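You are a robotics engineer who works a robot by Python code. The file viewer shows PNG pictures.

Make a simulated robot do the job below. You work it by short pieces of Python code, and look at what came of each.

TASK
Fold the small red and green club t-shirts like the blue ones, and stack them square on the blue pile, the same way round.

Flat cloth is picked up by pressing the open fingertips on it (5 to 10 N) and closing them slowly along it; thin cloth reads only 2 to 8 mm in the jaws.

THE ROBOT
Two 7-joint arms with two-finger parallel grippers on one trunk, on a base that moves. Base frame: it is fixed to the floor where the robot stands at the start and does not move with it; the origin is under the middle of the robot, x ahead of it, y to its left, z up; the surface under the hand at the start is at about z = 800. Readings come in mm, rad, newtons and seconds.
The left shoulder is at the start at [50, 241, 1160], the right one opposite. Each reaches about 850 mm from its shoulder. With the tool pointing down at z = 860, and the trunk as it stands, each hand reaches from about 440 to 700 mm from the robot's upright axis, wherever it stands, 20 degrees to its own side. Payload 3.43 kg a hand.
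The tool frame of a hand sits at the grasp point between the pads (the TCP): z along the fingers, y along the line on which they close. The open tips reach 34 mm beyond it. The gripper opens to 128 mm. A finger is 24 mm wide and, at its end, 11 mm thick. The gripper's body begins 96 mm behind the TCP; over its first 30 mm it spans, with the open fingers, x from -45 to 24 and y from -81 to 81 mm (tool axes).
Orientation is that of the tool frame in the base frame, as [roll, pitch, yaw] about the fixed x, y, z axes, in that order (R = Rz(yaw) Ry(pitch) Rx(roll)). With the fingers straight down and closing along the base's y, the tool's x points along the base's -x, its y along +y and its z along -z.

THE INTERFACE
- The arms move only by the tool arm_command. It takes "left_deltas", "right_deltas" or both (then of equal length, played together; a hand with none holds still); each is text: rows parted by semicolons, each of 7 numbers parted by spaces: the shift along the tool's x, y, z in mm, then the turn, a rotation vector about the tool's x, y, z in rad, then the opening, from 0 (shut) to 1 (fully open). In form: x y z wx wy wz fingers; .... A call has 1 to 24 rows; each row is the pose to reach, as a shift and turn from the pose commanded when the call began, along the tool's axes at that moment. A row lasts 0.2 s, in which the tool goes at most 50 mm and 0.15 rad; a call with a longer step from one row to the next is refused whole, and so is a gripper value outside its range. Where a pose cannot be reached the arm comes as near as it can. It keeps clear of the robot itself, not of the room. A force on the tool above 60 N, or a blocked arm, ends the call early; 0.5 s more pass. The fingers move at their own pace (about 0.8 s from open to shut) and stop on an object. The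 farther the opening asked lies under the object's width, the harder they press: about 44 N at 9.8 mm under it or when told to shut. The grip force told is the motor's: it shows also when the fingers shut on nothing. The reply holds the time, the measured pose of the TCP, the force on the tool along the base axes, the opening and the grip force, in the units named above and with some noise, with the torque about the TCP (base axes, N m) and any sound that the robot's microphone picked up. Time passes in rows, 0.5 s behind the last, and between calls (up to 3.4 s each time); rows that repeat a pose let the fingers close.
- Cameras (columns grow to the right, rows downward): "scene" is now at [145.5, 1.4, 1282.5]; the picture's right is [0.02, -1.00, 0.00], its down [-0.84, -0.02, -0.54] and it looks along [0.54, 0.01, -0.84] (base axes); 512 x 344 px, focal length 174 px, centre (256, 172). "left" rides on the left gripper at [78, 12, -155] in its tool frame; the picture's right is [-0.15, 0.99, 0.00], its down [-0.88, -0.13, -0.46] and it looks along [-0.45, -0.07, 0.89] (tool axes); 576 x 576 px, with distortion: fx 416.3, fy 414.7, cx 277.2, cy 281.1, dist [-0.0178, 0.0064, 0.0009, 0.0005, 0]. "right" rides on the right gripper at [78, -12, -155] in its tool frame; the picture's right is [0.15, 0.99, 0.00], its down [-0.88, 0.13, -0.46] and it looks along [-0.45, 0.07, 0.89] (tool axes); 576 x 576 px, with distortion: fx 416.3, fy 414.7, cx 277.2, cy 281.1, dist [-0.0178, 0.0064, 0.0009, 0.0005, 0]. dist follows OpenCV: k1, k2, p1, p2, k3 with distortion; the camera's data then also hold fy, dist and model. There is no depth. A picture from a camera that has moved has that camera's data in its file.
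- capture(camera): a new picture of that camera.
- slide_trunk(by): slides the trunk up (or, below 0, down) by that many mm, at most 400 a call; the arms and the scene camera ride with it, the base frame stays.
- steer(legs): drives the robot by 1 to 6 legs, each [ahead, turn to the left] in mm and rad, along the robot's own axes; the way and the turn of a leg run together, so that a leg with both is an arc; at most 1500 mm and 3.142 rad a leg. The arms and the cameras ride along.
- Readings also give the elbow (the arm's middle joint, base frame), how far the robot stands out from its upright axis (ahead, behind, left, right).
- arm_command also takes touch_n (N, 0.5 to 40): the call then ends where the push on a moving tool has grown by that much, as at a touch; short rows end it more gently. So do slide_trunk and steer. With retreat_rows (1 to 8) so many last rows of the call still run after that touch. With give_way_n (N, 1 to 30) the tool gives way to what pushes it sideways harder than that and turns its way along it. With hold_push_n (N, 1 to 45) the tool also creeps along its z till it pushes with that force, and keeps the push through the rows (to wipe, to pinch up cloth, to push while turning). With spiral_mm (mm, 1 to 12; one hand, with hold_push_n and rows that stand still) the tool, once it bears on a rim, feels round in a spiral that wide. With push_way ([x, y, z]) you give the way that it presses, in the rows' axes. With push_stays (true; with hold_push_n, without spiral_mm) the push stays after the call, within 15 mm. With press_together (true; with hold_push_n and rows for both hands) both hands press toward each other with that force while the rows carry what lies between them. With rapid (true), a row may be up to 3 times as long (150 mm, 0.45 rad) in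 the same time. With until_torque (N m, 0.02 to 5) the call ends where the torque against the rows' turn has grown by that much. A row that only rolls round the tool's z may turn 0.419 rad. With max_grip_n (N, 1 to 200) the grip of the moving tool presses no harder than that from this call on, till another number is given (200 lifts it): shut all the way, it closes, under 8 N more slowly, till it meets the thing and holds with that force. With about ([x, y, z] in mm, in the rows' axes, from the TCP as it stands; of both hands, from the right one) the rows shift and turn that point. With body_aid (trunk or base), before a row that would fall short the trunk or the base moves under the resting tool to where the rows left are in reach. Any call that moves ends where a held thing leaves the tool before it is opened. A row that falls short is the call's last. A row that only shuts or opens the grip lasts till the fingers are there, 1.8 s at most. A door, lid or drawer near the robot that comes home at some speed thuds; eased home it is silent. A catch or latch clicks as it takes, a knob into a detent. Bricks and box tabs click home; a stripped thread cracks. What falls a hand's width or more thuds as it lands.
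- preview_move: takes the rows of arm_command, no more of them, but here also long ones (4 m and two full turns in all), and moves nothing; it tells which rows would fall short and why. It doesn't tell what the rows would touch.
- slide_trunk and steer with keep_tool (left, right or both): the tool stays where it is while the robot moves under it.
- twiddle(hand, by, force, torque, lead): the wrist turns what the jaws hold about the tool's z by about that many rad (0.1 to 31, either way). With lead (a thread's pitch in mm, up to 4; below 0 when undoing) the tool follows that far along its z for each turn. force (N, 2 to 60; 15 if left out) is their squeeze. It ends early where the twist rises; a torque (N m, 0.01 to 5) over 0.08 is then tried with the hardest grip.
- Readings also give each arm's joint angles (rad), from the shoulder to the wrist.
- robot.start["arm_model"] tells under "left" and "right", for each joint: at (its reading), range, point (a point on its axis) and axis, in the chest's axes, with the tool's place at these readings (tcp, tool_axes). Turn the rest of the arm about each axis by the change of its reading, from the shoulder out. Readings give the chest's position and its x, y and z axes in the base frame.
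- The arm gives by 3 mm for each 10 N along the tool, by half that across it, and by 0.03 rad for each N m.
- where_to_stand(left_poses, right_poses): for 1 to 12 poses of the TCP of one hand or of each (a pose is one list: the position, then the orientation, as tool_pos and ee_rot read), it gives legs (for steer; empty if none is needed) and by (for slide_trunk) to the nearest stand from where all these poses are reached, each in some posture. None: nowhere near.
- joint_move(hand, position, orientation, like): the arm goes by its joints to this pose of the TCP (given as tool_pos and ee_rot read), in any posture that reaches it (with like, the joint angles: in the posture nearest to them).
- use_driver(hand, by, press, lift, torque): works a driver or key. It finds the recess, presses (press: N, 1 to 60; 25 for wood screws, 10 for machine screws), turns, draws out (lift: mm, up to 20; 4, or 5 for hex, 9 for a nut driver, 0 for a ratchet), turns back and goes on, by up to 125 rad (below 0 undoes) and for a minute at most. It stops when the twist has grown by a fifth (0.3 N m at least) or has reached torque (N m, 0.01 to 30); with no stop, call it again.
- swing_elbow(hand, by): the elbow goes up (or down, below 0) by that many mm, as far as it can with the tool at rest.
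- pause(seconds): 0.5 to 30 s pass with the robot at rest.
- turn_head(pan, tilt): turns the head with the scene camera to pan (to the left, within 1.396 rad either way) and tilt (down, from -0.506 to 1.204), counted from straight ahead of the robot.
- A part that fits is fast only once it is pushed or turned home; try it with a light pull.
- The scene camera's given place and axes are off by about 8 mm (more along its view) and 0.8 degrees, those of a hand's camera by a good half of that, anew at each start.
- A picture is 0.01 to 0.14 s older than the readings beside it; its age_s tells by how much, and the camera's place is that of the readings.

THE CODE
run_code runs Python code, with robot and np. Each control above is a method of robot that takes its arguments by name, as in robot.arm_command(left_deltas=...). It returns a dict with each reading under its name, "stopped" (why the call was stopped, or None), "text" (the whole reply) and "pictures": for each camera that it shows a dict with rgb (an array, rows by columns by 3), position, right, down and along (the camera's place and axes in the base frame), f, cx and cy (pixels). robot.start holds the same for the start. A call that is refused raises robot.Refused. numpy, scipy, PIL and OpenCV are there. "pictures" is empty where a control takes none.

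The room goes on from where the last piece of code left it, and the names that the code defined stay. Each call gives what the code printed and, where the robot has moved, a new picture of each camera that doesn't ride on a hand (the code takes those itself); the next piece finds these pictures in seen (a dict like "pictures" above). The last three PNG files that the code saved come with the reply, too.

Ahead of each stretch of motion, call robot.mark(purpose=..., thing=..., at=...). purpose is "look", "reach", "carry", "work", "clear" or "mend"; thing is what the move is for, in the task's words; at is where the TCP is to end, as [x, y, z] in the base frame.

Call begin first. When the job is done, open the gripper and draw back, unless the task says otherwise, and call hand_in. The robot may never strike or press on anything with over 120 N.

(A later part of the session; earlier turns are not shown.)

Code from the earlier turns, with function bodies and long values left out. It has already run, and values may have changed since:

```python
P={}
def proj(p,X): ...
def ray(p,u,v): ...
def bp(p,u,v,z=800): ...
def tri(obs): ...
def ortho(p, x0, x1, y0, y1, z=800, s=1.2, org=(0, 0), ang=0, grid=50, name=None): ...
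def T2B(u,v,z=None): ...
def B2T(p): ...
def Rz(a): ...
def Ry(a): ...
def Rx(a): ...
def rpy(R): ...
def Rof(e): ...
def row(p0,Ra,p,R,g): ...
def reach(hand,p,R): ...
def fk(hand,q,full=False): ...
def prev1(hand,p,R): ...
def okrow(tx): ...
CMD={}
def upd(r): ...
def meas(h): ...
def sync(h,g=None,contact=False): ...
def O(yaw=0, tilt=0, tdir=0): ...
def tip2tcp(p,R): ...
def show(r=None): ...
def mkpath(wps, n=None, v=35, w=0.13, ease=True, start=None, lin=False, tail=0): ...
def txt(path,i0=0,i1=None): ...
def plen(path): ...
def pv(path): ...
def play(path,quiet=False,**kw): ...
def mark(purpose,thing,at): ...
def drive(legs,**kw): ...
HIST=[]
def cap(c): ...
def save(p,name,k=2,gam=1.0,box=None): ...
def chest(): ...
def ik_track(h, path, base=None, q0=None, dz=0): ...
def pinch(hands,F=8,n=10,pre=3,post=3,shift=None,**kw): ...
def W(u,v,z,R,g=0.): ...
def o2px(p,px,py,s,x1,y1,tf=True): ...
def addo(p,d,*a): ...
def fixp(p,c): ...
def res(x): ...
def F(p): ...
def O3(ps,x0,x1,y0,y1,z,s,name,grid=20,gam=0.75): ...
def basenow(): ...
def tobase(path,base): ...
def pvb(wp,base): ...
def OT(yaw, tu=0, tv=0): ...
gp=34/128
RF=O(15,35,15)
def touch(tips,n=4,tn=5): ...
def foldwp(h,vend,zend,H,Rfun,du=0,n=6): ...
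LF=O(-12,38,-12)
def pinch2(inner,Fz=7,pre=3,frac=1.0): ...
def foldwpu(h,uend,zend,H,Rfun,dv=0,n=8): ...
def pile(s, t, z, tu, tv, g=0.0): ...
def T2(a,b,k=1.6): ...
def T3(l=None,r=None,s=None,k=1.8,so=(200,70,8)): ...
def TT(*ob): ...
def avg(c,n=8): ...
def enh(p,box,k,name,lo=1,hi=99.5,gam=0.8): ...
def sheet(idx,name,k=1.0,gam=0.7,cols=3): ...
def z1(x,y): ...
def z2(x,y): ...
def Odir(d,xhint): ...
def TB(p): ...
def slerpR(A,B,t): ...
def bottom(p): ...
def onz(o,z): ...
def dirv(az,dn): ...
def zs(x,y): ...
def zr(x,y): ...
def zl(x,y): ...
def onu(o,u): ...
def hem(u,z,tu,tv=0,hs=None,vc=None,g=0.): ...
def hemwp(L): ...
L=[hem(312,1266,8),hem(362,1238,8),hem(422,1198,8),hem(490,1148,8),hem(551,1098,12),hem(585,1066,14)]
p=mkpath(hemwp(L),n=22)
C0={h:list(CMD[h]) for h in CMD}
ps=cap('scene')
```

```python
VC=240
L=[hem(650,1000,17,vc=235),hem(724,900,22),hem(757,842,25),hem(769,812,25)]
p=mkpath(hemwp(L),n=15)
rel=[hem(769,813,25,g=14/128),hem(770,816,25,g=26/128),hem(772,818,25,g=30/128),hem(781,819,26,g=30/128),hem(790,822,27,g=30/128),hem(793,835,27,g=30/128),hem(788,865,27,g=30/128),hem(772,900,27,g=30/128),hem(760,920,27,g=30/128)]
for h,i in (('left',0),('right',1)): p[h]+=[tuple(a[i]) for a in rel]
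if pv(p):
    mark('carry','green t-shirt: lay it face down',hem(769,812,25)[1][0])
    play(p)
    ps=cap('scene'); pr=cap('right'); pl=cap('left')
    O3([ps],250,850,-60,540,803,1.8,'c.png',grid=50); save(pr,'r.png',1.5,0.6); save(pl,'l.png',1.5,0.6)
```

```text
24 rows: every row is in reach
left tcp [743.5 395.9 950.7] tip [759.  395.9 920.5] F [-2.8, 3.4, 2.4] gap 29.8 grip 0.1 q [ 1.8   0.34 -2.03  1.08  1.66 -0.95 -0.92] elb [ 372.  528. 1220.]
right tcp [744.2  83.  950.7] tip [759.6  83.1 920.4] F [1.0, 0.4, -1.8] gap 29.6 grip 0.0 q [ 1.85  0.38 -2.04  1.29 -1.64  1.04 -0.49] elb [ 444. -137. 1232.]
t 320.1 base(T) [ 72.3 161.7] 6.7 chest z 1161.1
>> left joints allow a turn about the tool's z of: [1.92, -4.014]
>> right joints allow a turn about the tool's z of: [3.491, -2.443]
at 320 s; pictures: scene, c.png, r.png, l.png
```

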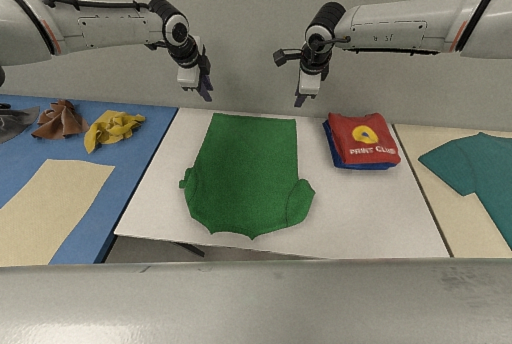

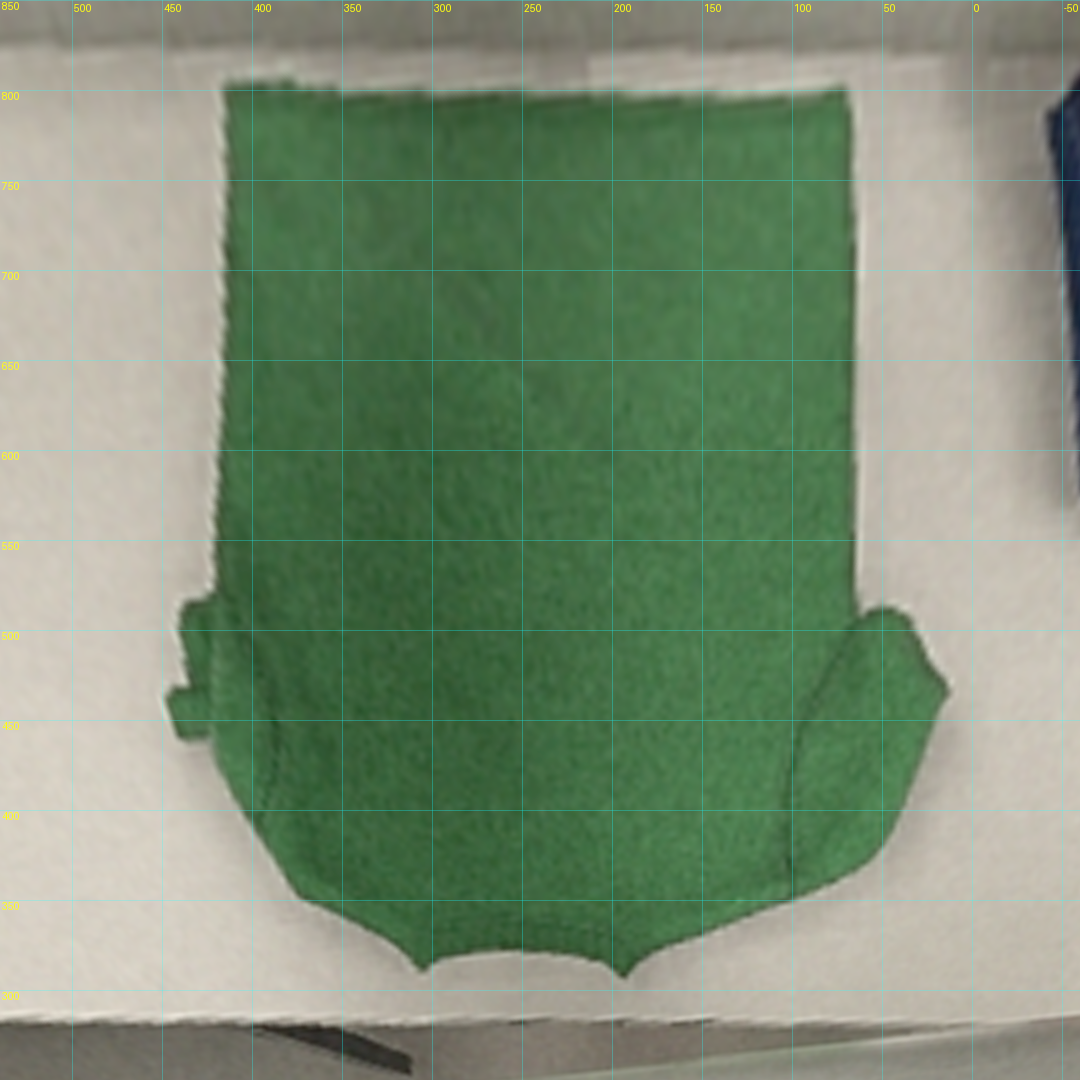

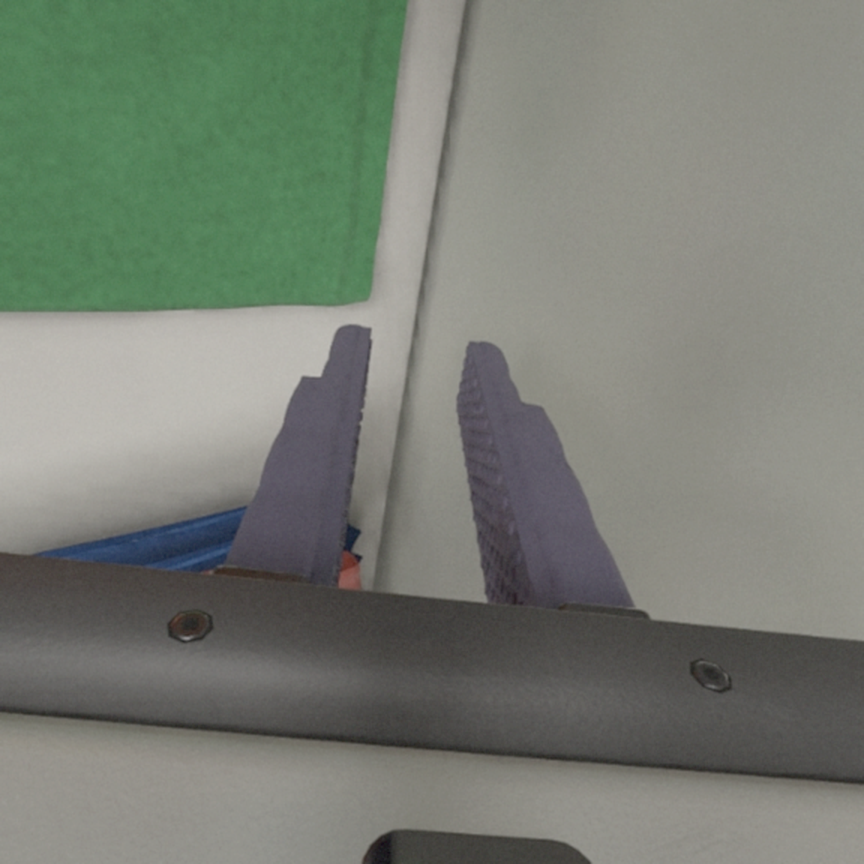

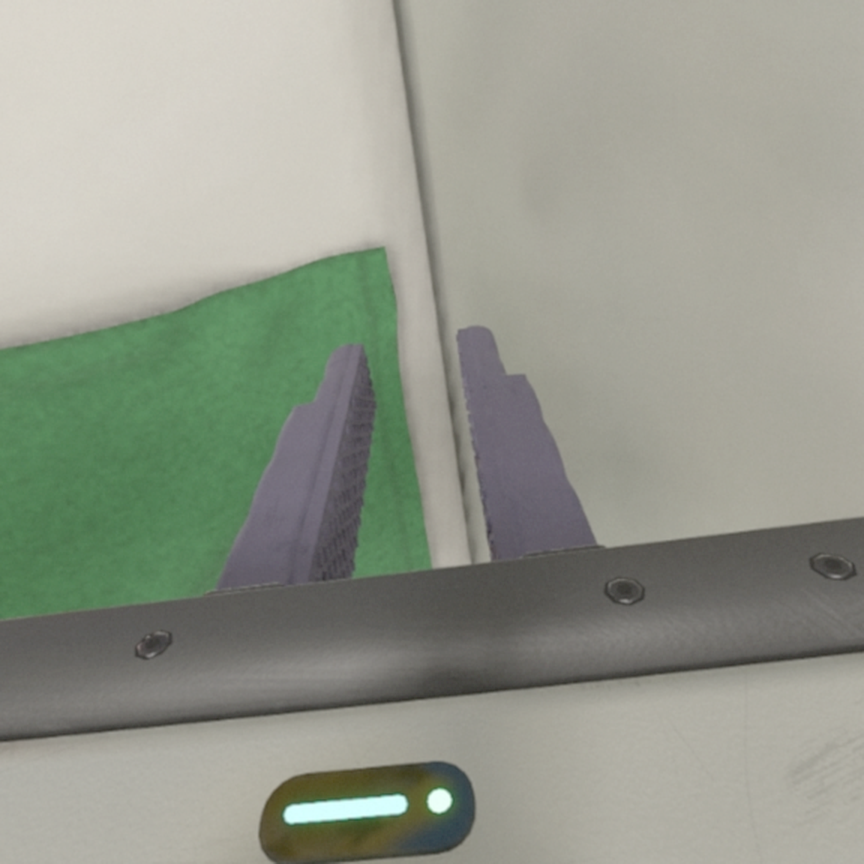

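```python
import linecache
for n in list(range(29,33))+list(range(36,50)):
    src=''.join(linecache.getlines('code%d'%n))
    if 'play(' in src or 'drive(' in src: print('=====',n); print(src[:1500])
O3([HIST[53],HIST[62],HIST[68]],250,850,100,520,805,1.3,'c.png',grid=50,gam=0.85)
```

```text
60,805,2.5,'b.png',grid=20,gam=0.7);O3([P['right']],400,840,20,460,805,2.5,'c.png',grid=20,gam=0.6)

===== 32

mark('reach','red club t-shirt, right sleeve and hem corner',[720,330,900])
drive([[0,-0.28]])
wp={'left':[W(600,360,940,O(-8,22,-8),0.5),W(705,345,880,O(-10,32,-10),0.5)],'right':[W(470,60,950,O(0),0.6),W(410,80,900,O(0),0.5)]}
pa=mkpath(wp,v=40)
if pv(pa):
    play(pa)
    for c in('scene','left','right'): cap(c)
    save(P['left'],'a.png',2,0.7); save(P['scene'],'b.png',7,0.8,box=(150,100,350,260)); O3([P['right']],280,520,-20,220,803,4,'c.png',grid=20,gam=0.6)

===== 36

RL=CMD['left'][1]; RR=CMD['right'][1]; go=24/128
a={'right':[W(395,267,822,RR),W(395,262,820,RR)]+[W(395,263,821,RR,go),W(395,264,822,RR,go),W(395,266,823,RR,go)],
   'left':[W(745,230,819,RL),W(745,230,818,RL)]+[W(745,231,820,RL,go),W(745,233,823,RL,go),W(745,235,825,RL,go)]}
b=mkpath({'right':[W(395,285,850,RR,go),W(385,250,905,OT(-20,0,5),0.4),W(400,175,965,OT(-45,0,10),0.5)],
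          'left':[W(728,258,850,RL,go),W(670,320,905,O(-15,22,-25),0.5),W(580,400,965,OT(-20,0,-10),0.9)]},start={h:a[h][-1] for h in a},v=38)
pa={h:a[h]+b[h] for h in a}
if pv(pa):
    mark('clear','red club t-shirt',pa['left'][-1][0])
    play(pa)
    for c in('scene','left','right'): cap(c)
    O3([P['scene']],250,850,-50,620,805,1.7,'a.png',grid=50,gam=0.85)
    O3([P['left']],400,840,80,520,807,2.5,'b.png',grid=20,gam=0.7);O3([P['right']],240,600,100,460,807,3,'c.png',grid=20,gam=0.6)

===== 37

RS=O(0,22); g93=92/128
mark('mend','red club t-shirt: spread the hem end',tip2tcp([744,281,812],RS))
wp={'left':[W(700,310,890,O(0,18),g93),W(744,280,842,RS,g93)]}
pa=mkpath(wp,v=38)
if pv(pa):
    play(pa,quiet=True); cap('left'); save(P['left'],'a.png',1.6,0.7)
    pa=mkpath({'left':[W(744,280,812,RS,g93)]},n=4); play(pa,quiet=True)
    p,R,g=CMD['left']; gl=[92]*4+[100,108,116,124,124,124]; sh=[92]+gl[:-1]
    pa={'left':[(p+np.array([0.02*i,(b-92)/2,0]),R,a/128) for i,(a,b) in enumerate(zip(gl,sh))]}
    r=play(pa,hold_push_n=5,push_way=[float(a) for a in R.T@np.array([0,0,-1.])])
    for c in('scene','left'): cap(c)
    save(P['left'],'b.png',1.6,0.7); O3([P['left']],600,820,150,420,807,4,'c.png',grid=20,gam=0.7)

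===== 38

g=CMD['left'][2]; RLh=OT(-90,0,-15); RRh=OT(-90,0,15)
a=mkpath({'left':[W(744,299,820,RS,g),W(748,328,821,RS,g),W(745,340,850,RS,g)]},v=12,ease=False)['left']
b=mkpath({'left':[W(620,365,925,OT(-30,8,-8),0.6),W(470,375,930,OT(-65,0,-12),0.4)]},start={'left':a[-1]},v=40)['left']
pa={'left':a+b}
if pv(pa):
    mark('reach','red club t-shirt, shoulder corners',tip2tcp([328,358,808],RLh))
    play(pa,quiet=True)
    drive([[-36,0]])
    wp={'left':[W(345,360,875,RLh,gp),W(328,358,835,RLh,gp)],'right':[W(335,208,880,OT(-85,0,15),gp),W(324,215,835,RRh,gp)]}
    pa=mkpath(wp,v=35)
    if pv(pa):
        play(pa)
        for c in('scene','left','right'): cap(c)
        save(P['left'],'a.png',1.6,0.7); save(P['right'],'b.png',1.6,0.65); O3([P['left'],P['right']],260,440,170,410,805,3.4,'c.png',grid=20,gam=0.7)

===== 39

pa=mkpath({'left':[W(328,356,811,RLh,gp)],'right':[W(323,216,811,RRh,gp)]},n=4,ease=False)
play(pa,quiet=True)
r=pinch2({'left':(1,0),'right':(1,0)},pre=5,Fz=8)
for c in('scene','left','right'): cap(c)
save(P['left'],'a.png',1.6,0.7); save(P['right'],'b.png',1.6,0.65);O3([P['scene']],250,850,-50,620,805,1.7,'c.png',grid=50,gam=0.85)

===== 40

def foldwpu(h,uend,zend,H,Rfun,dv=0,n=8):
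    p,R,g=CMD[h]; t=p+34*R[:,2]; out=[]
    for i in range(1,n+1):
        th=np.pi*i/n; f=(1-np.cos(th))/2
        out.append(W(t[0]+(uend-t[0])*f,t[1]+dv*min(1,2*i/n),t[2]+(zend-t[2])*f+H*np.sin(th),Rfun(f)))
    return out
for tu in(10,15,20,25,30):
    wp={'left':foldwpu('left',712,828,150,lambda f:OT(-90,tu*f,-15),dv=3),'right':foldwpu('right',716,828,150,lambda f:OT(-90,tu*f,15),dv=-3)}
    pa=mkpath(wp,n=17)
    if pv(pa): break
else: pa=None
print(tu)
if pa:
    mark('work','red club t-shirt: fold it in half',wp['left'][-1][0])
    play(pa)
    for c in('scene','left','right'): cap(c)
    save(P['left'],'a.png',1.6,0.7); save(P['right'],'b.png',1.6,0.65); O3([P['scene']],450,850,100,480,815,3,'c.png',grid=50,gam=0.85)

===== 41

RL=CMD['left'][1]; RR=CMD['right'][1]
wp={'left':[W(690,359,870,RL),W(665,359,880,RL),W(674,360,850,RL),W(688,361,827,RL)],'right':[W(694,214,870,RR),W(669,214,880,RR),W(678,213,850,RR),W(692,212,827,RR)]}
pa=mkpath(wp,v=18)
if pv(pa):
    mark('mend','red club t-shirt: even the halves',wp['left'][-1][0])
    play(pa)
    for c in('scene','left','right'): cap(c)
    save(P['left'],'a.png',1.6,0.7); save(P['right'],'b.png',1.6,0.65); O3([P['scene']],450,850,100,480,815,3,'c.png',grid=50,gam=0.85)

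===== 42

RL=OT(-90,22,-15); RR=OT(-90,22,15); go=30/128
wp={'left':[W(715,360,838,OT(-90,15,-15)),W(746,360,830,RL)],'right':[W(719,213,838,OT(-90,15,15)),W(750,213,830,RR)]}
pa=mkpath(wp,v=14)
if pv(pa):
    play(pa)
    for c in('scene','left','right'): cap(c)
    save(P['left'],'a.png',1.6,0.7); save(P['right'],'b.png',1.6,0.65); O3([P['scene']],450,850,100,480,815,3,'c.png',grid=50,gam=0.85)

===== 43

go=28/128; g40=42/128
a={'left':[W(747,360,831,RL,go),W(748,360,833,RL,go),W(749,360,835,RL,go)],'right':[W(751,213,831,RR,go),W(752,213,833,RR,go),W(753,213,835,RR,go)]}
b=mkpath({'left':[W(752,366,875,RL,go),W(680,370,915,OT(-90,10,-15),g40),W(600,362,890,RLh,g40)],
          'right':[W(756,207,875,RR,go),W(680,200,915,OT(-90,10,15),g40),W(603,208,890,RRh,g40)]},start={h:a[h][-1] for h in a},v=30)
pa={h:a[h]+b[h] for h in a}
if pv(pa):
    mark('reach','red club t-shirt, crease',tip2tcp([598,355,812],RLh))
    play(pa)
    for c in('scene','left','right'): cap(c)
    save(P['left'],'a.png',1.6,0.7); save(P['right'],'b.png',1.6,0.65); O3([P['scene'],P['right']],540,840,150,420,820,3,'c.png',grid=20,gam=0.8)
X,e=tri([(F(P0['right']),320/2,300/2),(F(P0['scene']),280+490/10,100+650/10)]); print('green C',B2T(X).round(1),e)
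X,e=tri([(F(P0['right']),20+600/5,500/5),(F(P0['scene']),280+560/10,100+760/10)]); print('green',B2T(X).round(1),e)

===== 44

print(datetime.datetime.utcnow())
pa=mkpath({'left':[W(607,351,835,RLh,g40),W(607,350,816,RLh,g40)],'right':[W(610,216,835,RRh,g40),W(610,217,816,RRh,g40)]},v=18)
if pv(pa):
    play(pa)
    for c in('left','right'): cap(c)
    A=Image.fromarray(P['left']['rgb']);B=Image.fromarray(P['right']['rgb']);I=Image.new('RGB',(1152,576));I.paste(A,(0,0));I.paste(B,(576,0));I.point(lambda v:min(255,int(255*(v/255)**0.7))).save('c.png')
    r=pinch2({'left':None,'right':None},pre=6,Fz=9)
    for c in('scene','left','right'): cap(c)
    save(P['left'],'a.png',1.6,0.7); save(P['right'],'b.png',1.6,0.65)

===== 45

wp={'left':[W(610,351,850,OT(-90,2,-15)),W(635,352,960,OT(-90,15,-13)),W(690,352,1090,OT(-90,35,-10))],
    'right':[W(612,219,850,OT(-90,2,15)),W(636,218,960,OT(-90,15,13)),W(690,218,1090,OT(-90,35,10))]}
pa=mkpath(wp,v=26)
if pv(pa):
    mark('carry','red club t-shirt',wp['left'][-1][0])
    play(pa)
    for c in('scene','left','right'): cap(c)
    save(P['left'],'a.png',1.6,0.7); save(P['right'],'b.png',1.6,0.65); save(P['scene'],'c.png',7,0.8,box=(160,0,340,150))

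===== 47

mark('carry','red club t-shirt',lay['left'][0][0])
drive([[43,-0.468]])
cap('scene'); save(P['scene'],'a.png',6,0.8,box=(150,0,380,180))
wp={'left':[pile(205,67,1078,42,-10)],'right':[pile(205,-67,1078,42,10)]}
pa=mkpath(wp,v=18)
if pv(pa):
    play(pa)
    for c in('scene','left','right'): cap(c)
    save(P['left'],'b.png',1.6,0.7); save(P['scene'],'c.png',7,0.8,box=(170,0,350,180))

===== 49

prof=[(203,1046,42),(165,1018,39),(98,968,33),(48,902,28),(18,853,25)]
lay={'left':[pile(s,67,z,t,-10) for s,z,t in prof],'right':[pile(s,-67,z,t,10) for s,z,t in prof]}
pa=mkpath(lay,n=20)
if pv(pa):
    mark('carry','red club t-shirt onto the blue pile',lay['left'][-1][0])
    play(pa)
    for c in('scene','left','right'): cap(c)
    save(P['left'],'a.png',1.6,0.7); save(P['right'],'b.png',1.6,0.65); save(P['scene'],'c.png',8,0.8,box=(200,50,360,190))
at 320 s; pictures: c.png
```

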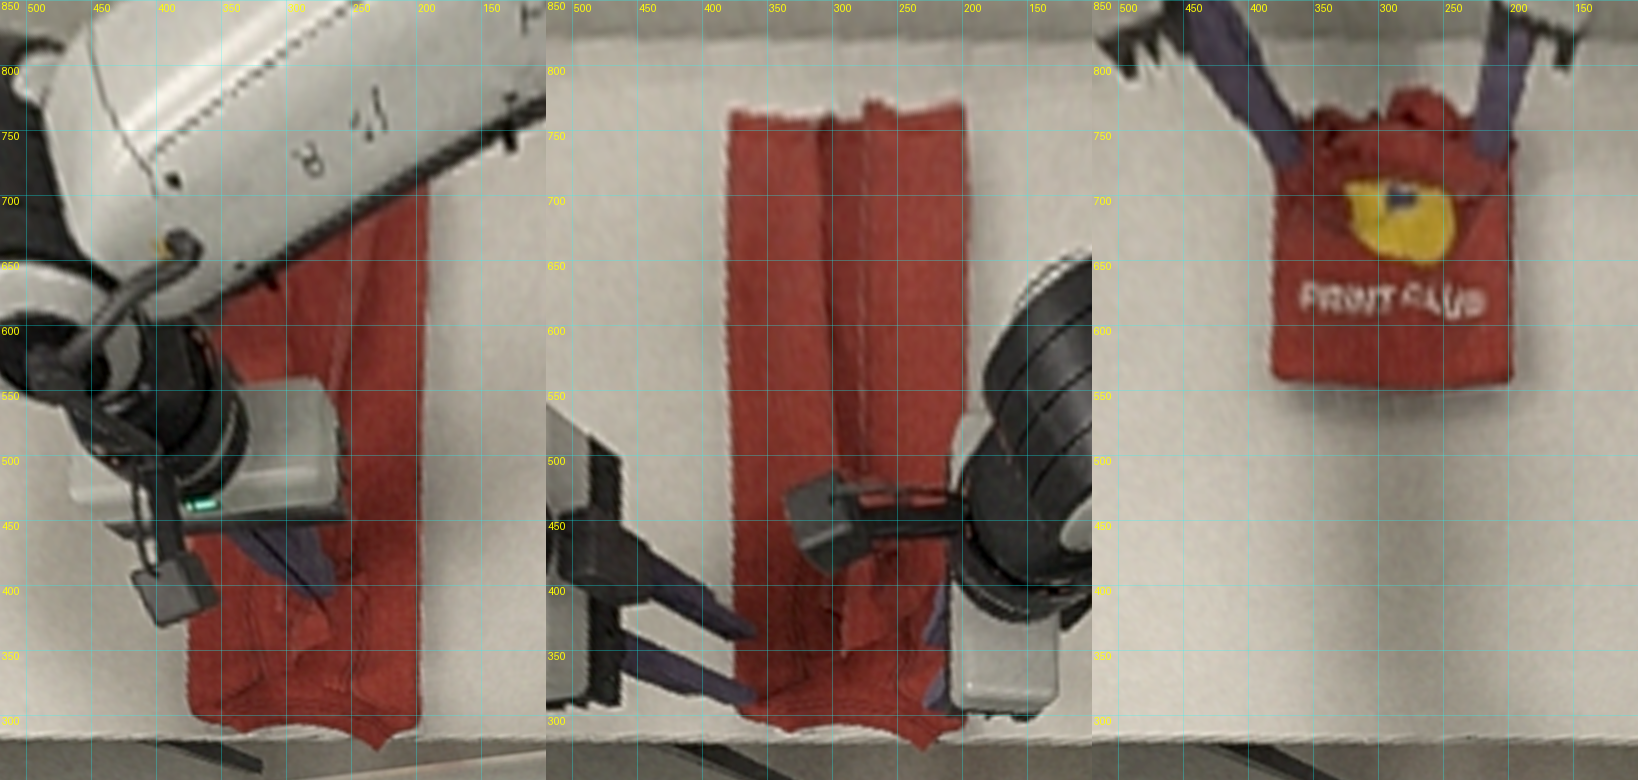

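```python
b0=basenow()
def ride(B,C=None):
    D=Rz(B[2]-b0[2]); C=C or CMD
    return {h:(D@(C[h][0]-np.array([b0[0],b0[1],0]))+np.array([B[0],B[1],0]),D@C[h][1],C[h][2]) for h in C}
def arc(t,vend,zend,H,Rfun,du=0,n=6):
    out=[]
    for i in range(1,n+1):
        th=np.pi*i/n; f=(1-np.cos(th))/2
        out.append(W(t[0]+du*f,t[1]+(vend-t[1])*f,t[2]+(zend-t[2])*f+H*np.sin(th),Rfun(i/n)))
    return out
for B in [(85,163,13),(85,163,17),(85,163,21),(72,162,21)]:
    wp={'left':[W(600,450,900,O(-45,12,0)),W(452,440,805,O(0)),W(426,512,812,O(0))]+arc((426,512,812),186,815,120,lambda f:OT(0,0,10*f)),
        'right':[W(740,250,900,O(-35,30,10)),W(740,300,900,O(0,32,15)),W(778,402,808,RF)]+arc((778,402,808),285,820,38,lambda f:Rx(35*f)@RF)}
    pp={h:[tuple(a) for a in wp[h]] for h in wp}
    pvb(pp,B)
for B in [(85,163,0),(85,163,-5),(85,163,-9),(85,163,5)]:
    wp={'right':[W(600,100,900,O(0,12,0)),W(440,35,805,O(0)),W(440,35,812,O(0))]+arc((440,35,812),255,823,88,lambda f:OT(0,0,-10*f)),
        'left':[W(740,330,900,O(-45,30,-10)),W(740,200,900,O(-12,32,-12)),W(778,80,808,LF)]+arc((778,80,808),198,820,38,lambda f:Rx(-40*f)@LF)}
    pp={h:[tuple(a) for a in wp[h]] for h in wp}
    pvb(pp,B)
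```

```text
(85, 163, 13) right hand would fall short: row 3, 4 (row 3: the arm would meet the robot's body; short by 30.0 mm and 0.052 rad; another posture of the arm reaches the last pose; with body_aid the robot looks for a place from which the rows are in reach)
(85, 163, 17) every row is in reach
(85, 163, 21) every row is in reach
(72, 162, 21) every row is in reach
(85, 163, 0) every row is in reach
(85, 163, -5) every row is in reach
(85, 163, -9) right hand would fall short: row 9 (row 9: the arm would meet the robot's body; short by 42.0 mm and 0.035 rad; no clear posture reaches the last pose from here; it does with the tool turned by [0.175, 0.192, -0.035] rad about the base axes; with body_aid the robot looks for a place from which the rows are in reach)
(85, 163, 5) left hand would fall short: row 3 (row 3: the arm would meet the robot's body; short by 12.0 mm and 0.0 rad; another posture of the arm reaches the last pose; with body_aid the robot looks for a place from which the rows are in reach)
at 320 s; pictures: scene
```

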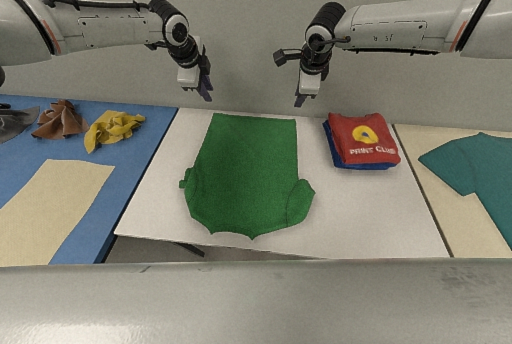

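```python
mark('reach','green club t-shirt, left sleeve and hem corner',tip2tcp([778,402,808],RF))
drive([[0,np.radians(14.3)]])
wp={'left':[W(590,500,915,O(-40,12,0),45/128),W(478,447,872,O(0),50/128)],'right':[W(757,330,895,O(-30,31,18),gp),W(768,398,848,RF,gp)]}
pa=mkpath(wp,v=38,w=0.14)
if pv(pa):
    play(pa)
    for c in('scene','left','right'): cap(c)
    save(P['left'],'a.png',2,0.65); save(P['scene'],'b.png',7,0.75,box=(170,100,350,260)); O3([P['right']],700,840,340,480,802,6,'c.png',grid=20,gam=0.6)
```

```text
left tcp [666.4 552.4 950.5] tip [681.4 556.1 920.2] F [-3.3, 1.8, 2.2] gap 29.8 grip 0.1 q [ 1.79  0.34 -2.02  1.08  1.66 -0.95 -0.93] elb [ 274.  591. 1219.]
right tcp [742.8 250.3 950.2] tip [757.6 254.1 919.8] F [-0.2, 0.9, -0.6] gap 29.6 grip 0.0 q [ 1.84  0.38 -2.04  1.28 -1.64  1.05 -0.49] elb [ 506.  -35. 1232.]
t 321.4 base(T) [ 70.1 161.8] 20.9 chest z 1161.1
14 rows: every row is in reach
left tcp [477.6 447.6 906.1] tip [477.5 447.8 872.1] F [-2.3, 1.4, -0.2] gap 48.8 grip 0.0 q [ 1.93  0.42 -2.13  1.62  1.91 -1.17  0.67] elb [ 249.  606. 1254.]
right tcp [748.6 393.6 875.6] tip [767.5 398.6 847.8] F [-0.1, 0.0, -1.2] gap 32.4 grip 0.0 q [ 1.59 -0.11 -2.1   0.71 -1.72  0.9  -2.02] elb [ 472.  111. 1156.]
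t 324.8 base(T) [ 70.  161.9] 21.0 chest z 1161.1
>> left joints allow a turn about the tool's z of: [3.665, -2.443]
>> right joints allow a turn about the tool's z of: [5.061, -0.873]
at 325 s; pictures: scene, a.png, b.png, c.png
```

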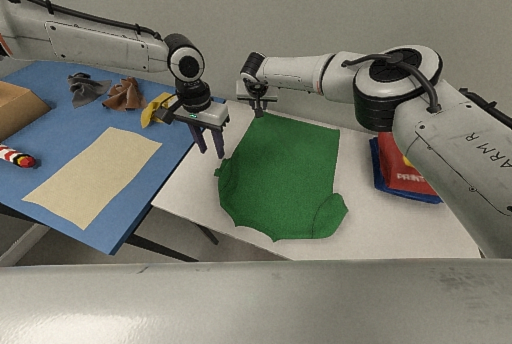

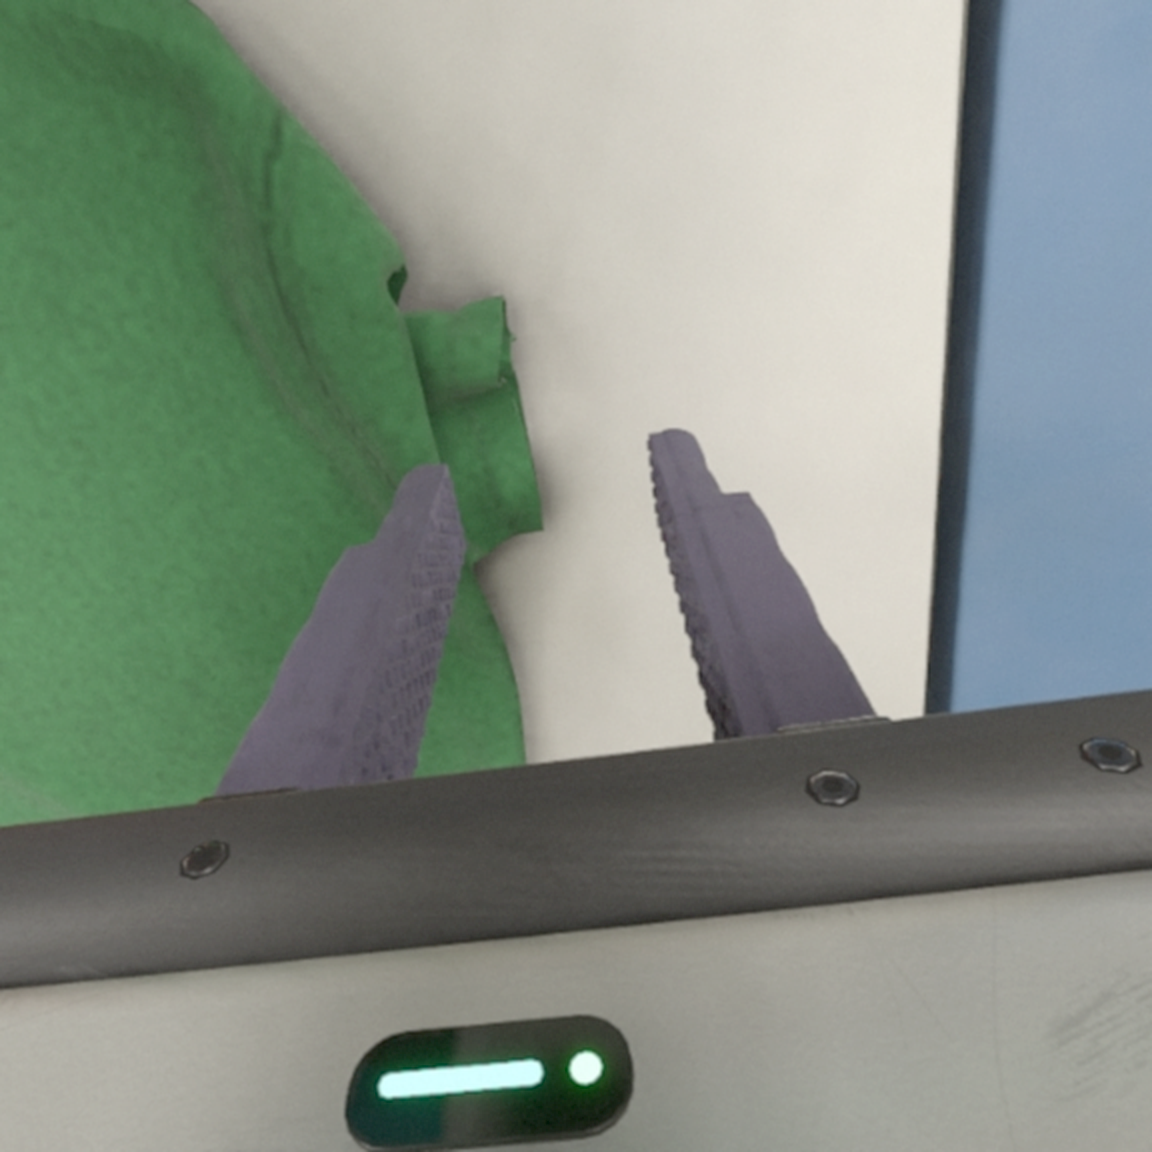

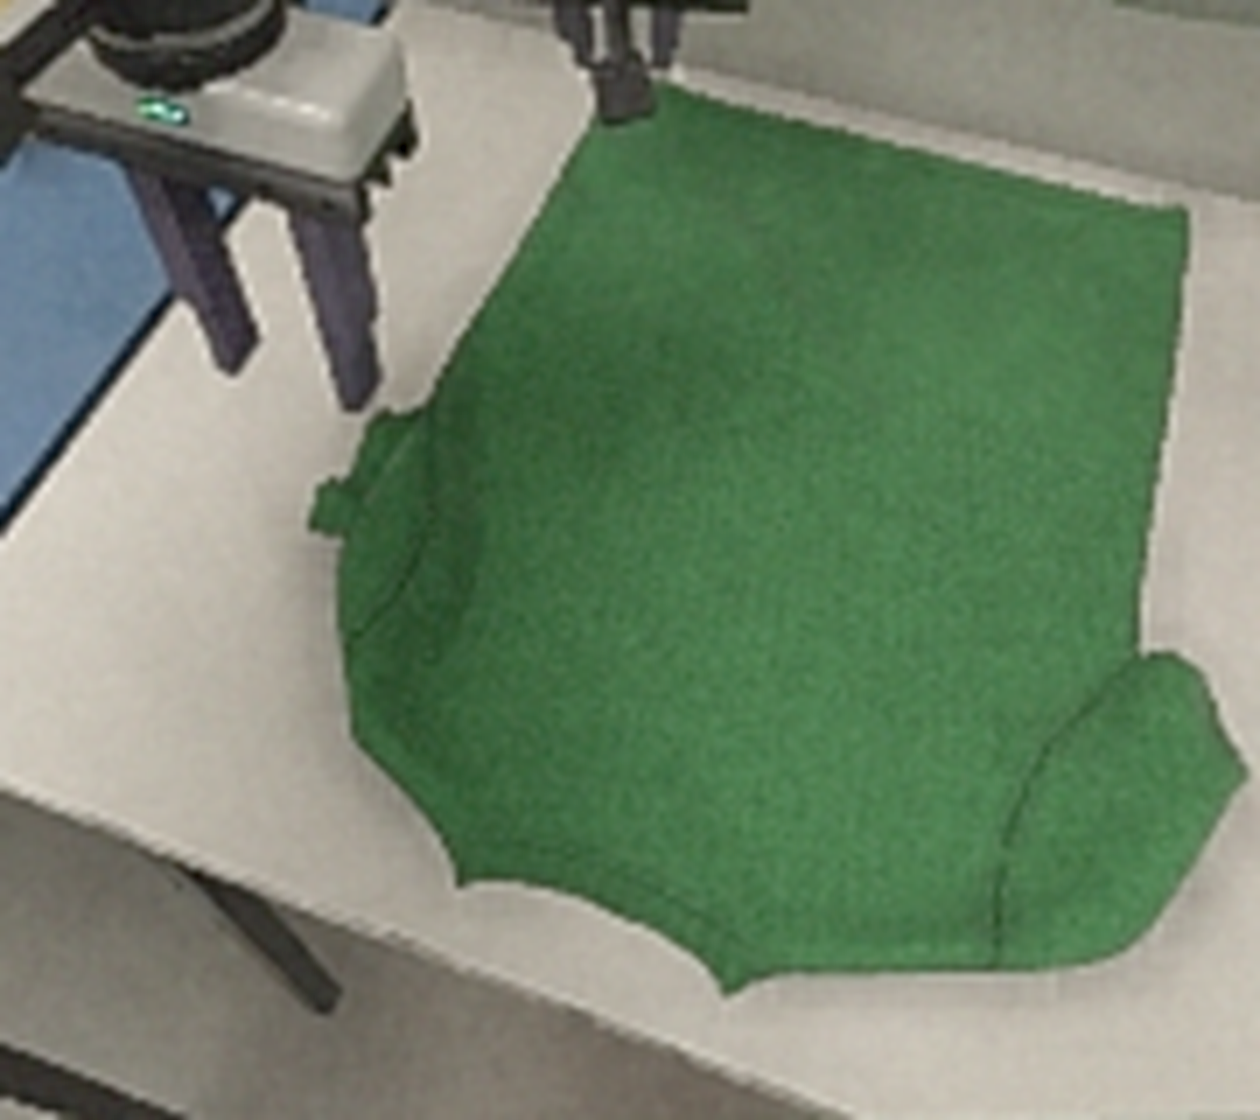

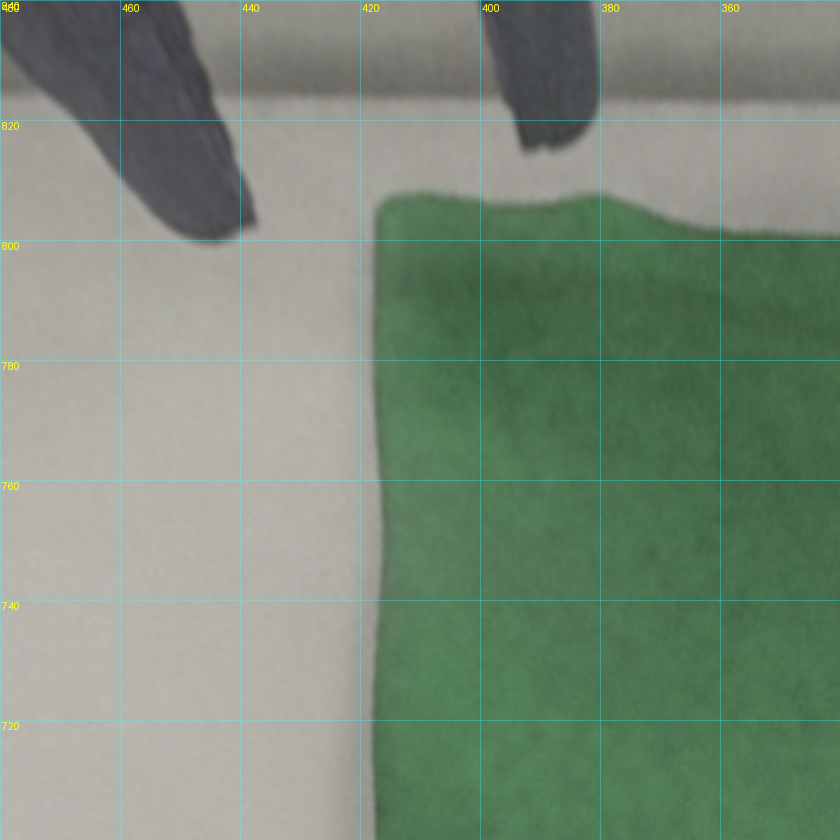

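```python
pl=avg('left',3); ps=avg('scene',5); cl=F(pl); cs=F(ps)
enh(pl,(170,110,300,300),6,'a.png',gam=1.2)
O3([pl],340,560,350,500,806,5,'c.png',grid=20,gam=0.7)
def zs(x,y): return (cs,170+x/7-.5,100+y/7-.5)
pL=[p for p in HIST if p['cam']=='left']
for nm,obs in [('near corner',[(cl,503/2,297/2),zs(308,527)]),('far top',[(cl,502/2,382/2),zs(322,480)]),('low corner',[(cl,541/2,529/2),zs(380,410)]),('pleat',[(cl,405/2,270/2),zs(338,565)])]:
    X,e=tri(obs); print(nm,B2T(X).round(0),e)
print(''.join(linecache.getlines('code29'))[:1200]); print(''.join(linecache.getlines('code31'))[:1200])
```

```text
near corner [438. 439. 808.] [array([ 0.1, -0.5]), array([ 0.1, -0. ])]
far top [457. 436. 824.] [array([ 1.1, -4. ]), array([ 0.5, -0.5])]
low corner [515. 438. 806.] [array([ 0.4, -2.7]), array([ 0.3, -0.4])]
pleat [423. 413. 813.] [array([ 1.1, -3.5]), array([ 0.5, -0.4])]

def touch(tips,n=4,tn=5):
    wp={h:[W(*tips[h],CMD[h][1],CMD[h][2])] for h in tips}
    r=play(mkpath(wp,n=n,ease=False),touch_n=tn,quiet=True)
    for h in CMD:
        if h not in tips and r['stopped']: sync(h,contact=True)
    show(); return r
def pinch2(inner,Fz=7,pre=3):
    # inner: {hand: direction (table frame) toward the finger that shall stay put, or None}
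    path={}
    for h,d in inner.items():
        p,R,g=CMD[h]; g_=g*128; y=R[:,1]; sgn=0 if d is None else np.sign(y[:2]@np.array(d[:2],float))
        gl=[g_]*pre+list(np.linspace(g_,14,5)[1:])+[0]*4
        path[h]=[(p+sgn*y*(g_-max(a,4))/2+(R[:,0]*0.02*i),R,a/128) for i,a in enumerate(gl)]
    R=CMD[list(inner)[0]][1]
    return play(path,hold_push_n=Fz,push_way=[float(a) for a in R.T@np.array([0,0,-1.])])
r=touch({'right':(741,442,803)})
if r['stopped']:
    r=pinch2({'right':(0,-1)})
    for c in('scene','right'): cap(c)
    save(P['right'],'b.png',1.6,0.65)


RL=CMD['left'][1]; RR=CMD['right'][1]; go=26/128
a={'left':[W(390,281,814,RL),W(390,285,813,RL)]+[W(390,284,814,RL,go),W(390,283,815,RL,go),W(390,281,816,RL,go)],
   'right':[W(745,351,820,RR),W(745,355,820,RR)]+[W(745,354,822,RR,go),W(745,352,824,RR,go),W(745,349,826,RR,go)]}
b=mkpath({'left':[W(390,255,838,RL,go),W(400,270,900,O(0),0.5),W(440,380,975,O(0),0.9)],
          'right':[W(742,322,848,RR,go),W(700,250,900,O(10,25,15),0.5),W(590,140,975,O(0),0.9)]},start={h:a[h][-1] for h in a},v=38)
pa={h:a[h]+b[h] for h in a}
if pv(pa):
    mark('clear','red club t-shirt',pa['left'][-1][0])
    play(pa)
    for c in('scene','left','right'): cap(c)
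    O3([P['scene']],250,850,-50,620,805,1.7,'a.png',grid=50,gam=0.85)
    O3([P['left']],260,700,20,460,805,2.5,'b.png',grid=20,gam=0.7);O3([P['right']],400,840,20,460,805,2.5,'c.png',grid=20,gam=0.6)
at 325 s; pictures: a.png, c.png
```

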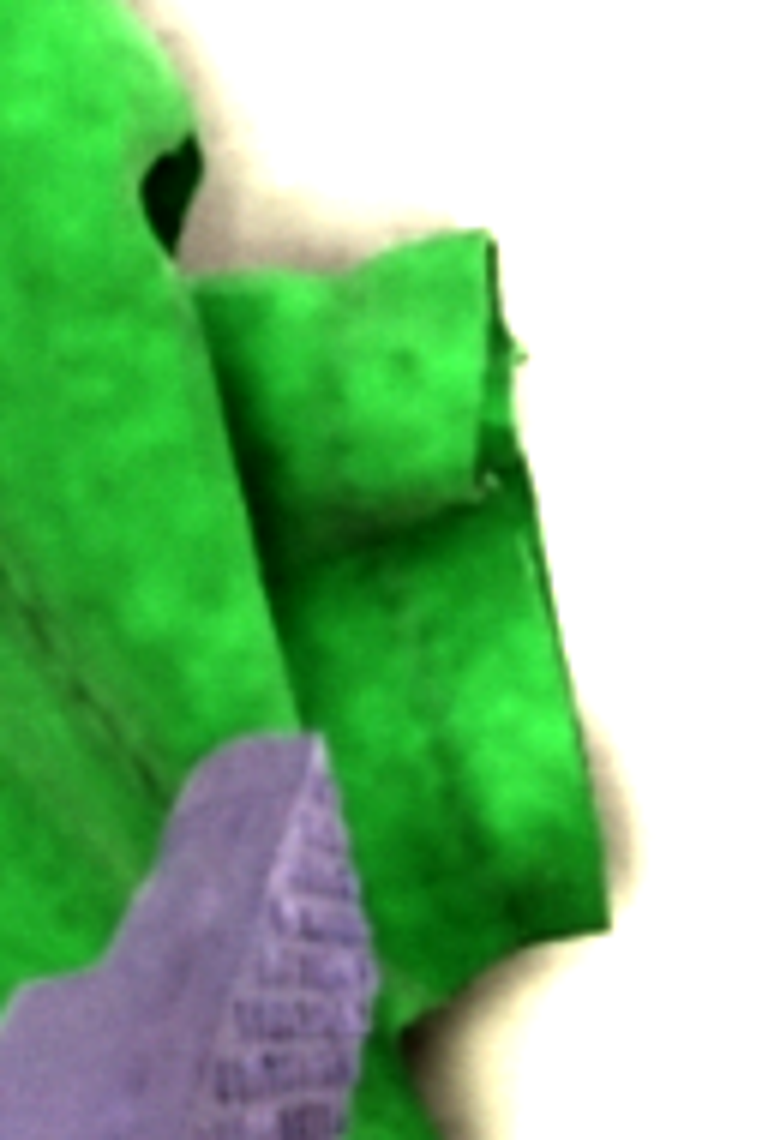

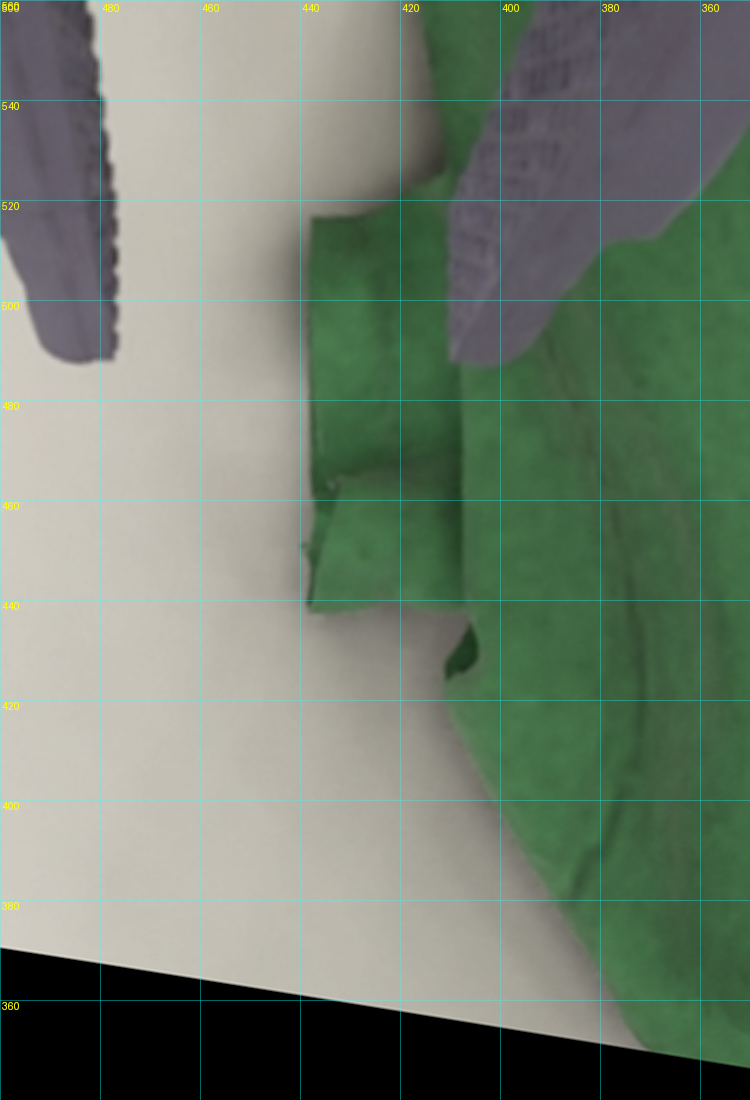

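```python
pa=mkpath({'left':[W(442,432,845,O(0),12/128),W(438,429,815,O(0),0)],'right':[W(779,394,828,RF,gp),W(783,393,815,RF,gp)]},n=8)
if pv(pa):
    mark('work','green club t-shirt: draw the left sleeve out',tip2tcp([423,504,803],O(0)))
    play(pa,quiet=True)
    r=touch({'left':(438,429,797)},n=4,tn=5)
    if r['stopped']:
        p0=CMD['left'][0]+34*CMD['left'][1][:,2]; print(p0)
        pa=mkpath({'left':[W(424,505,p0[2],O(0),0)]},n=8)
        play(pa,hold_push_n=4)
    for c in('scene','left'): cap(c)
    save(P['left'],'a.png',2,0.65); O3([P['scene']],280,600,300,580,803,3.5,'b.png',grid=20,gam=0.7)
```

```text
8 rows: every row is in reach
left tcp [438.5 428.6 838.3] tip [438.7 428.6 804.3] F [-2.1, 2.6, 2.3] gap 0.0 grip 31.2 q [ 1.82  0.44 -2.17  1.78  1.71 -1.05  0.86] elb [ 252.  615. 1220.]
right tcp [763.9 388.2 843.3] tip [782.8 393.1 815.5] F [0.4, 0.6, -1.1] gap 32.4 grip 0.0 q [ 1.48 -0.15 -2.1   0.53 -1.7   0.85 -2.12] elb [ 462.  122. 1125.]
t 328.6 base(T) [ 70.  161.9] 21.0 chest z 1160.7
[439.05806888 428.2986241  803.60830242]
left tcp [424.2 505.3 838. ] tip [424.1 505.3 804. ] F [-3.6, -0.4, 5.4] gap 0.0 grip 31.7 q [ 1.83  0.64 -2.2   1.78  1.7  -1.07  0.68] elb [ 206.  656. 1215.]
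right tcp [763.9 388.  843.1] tip [782.8 393.  815.3] F [0.5, 0.5, -1.0] gap 32.4 grip 0.1 q [ 1.48 -0.15 -2.1   0.53 -1.7   0.85 -2.12] elb [ 462.  122. 1124.]
t 330.5 base(T) [ 70.  161.9] 21.0 chest z 1160.8
>> left joints allow a turn about the tool's z of: [3.665, -2.443]
at 331 s; pictures: scene, a.png, b.png
```

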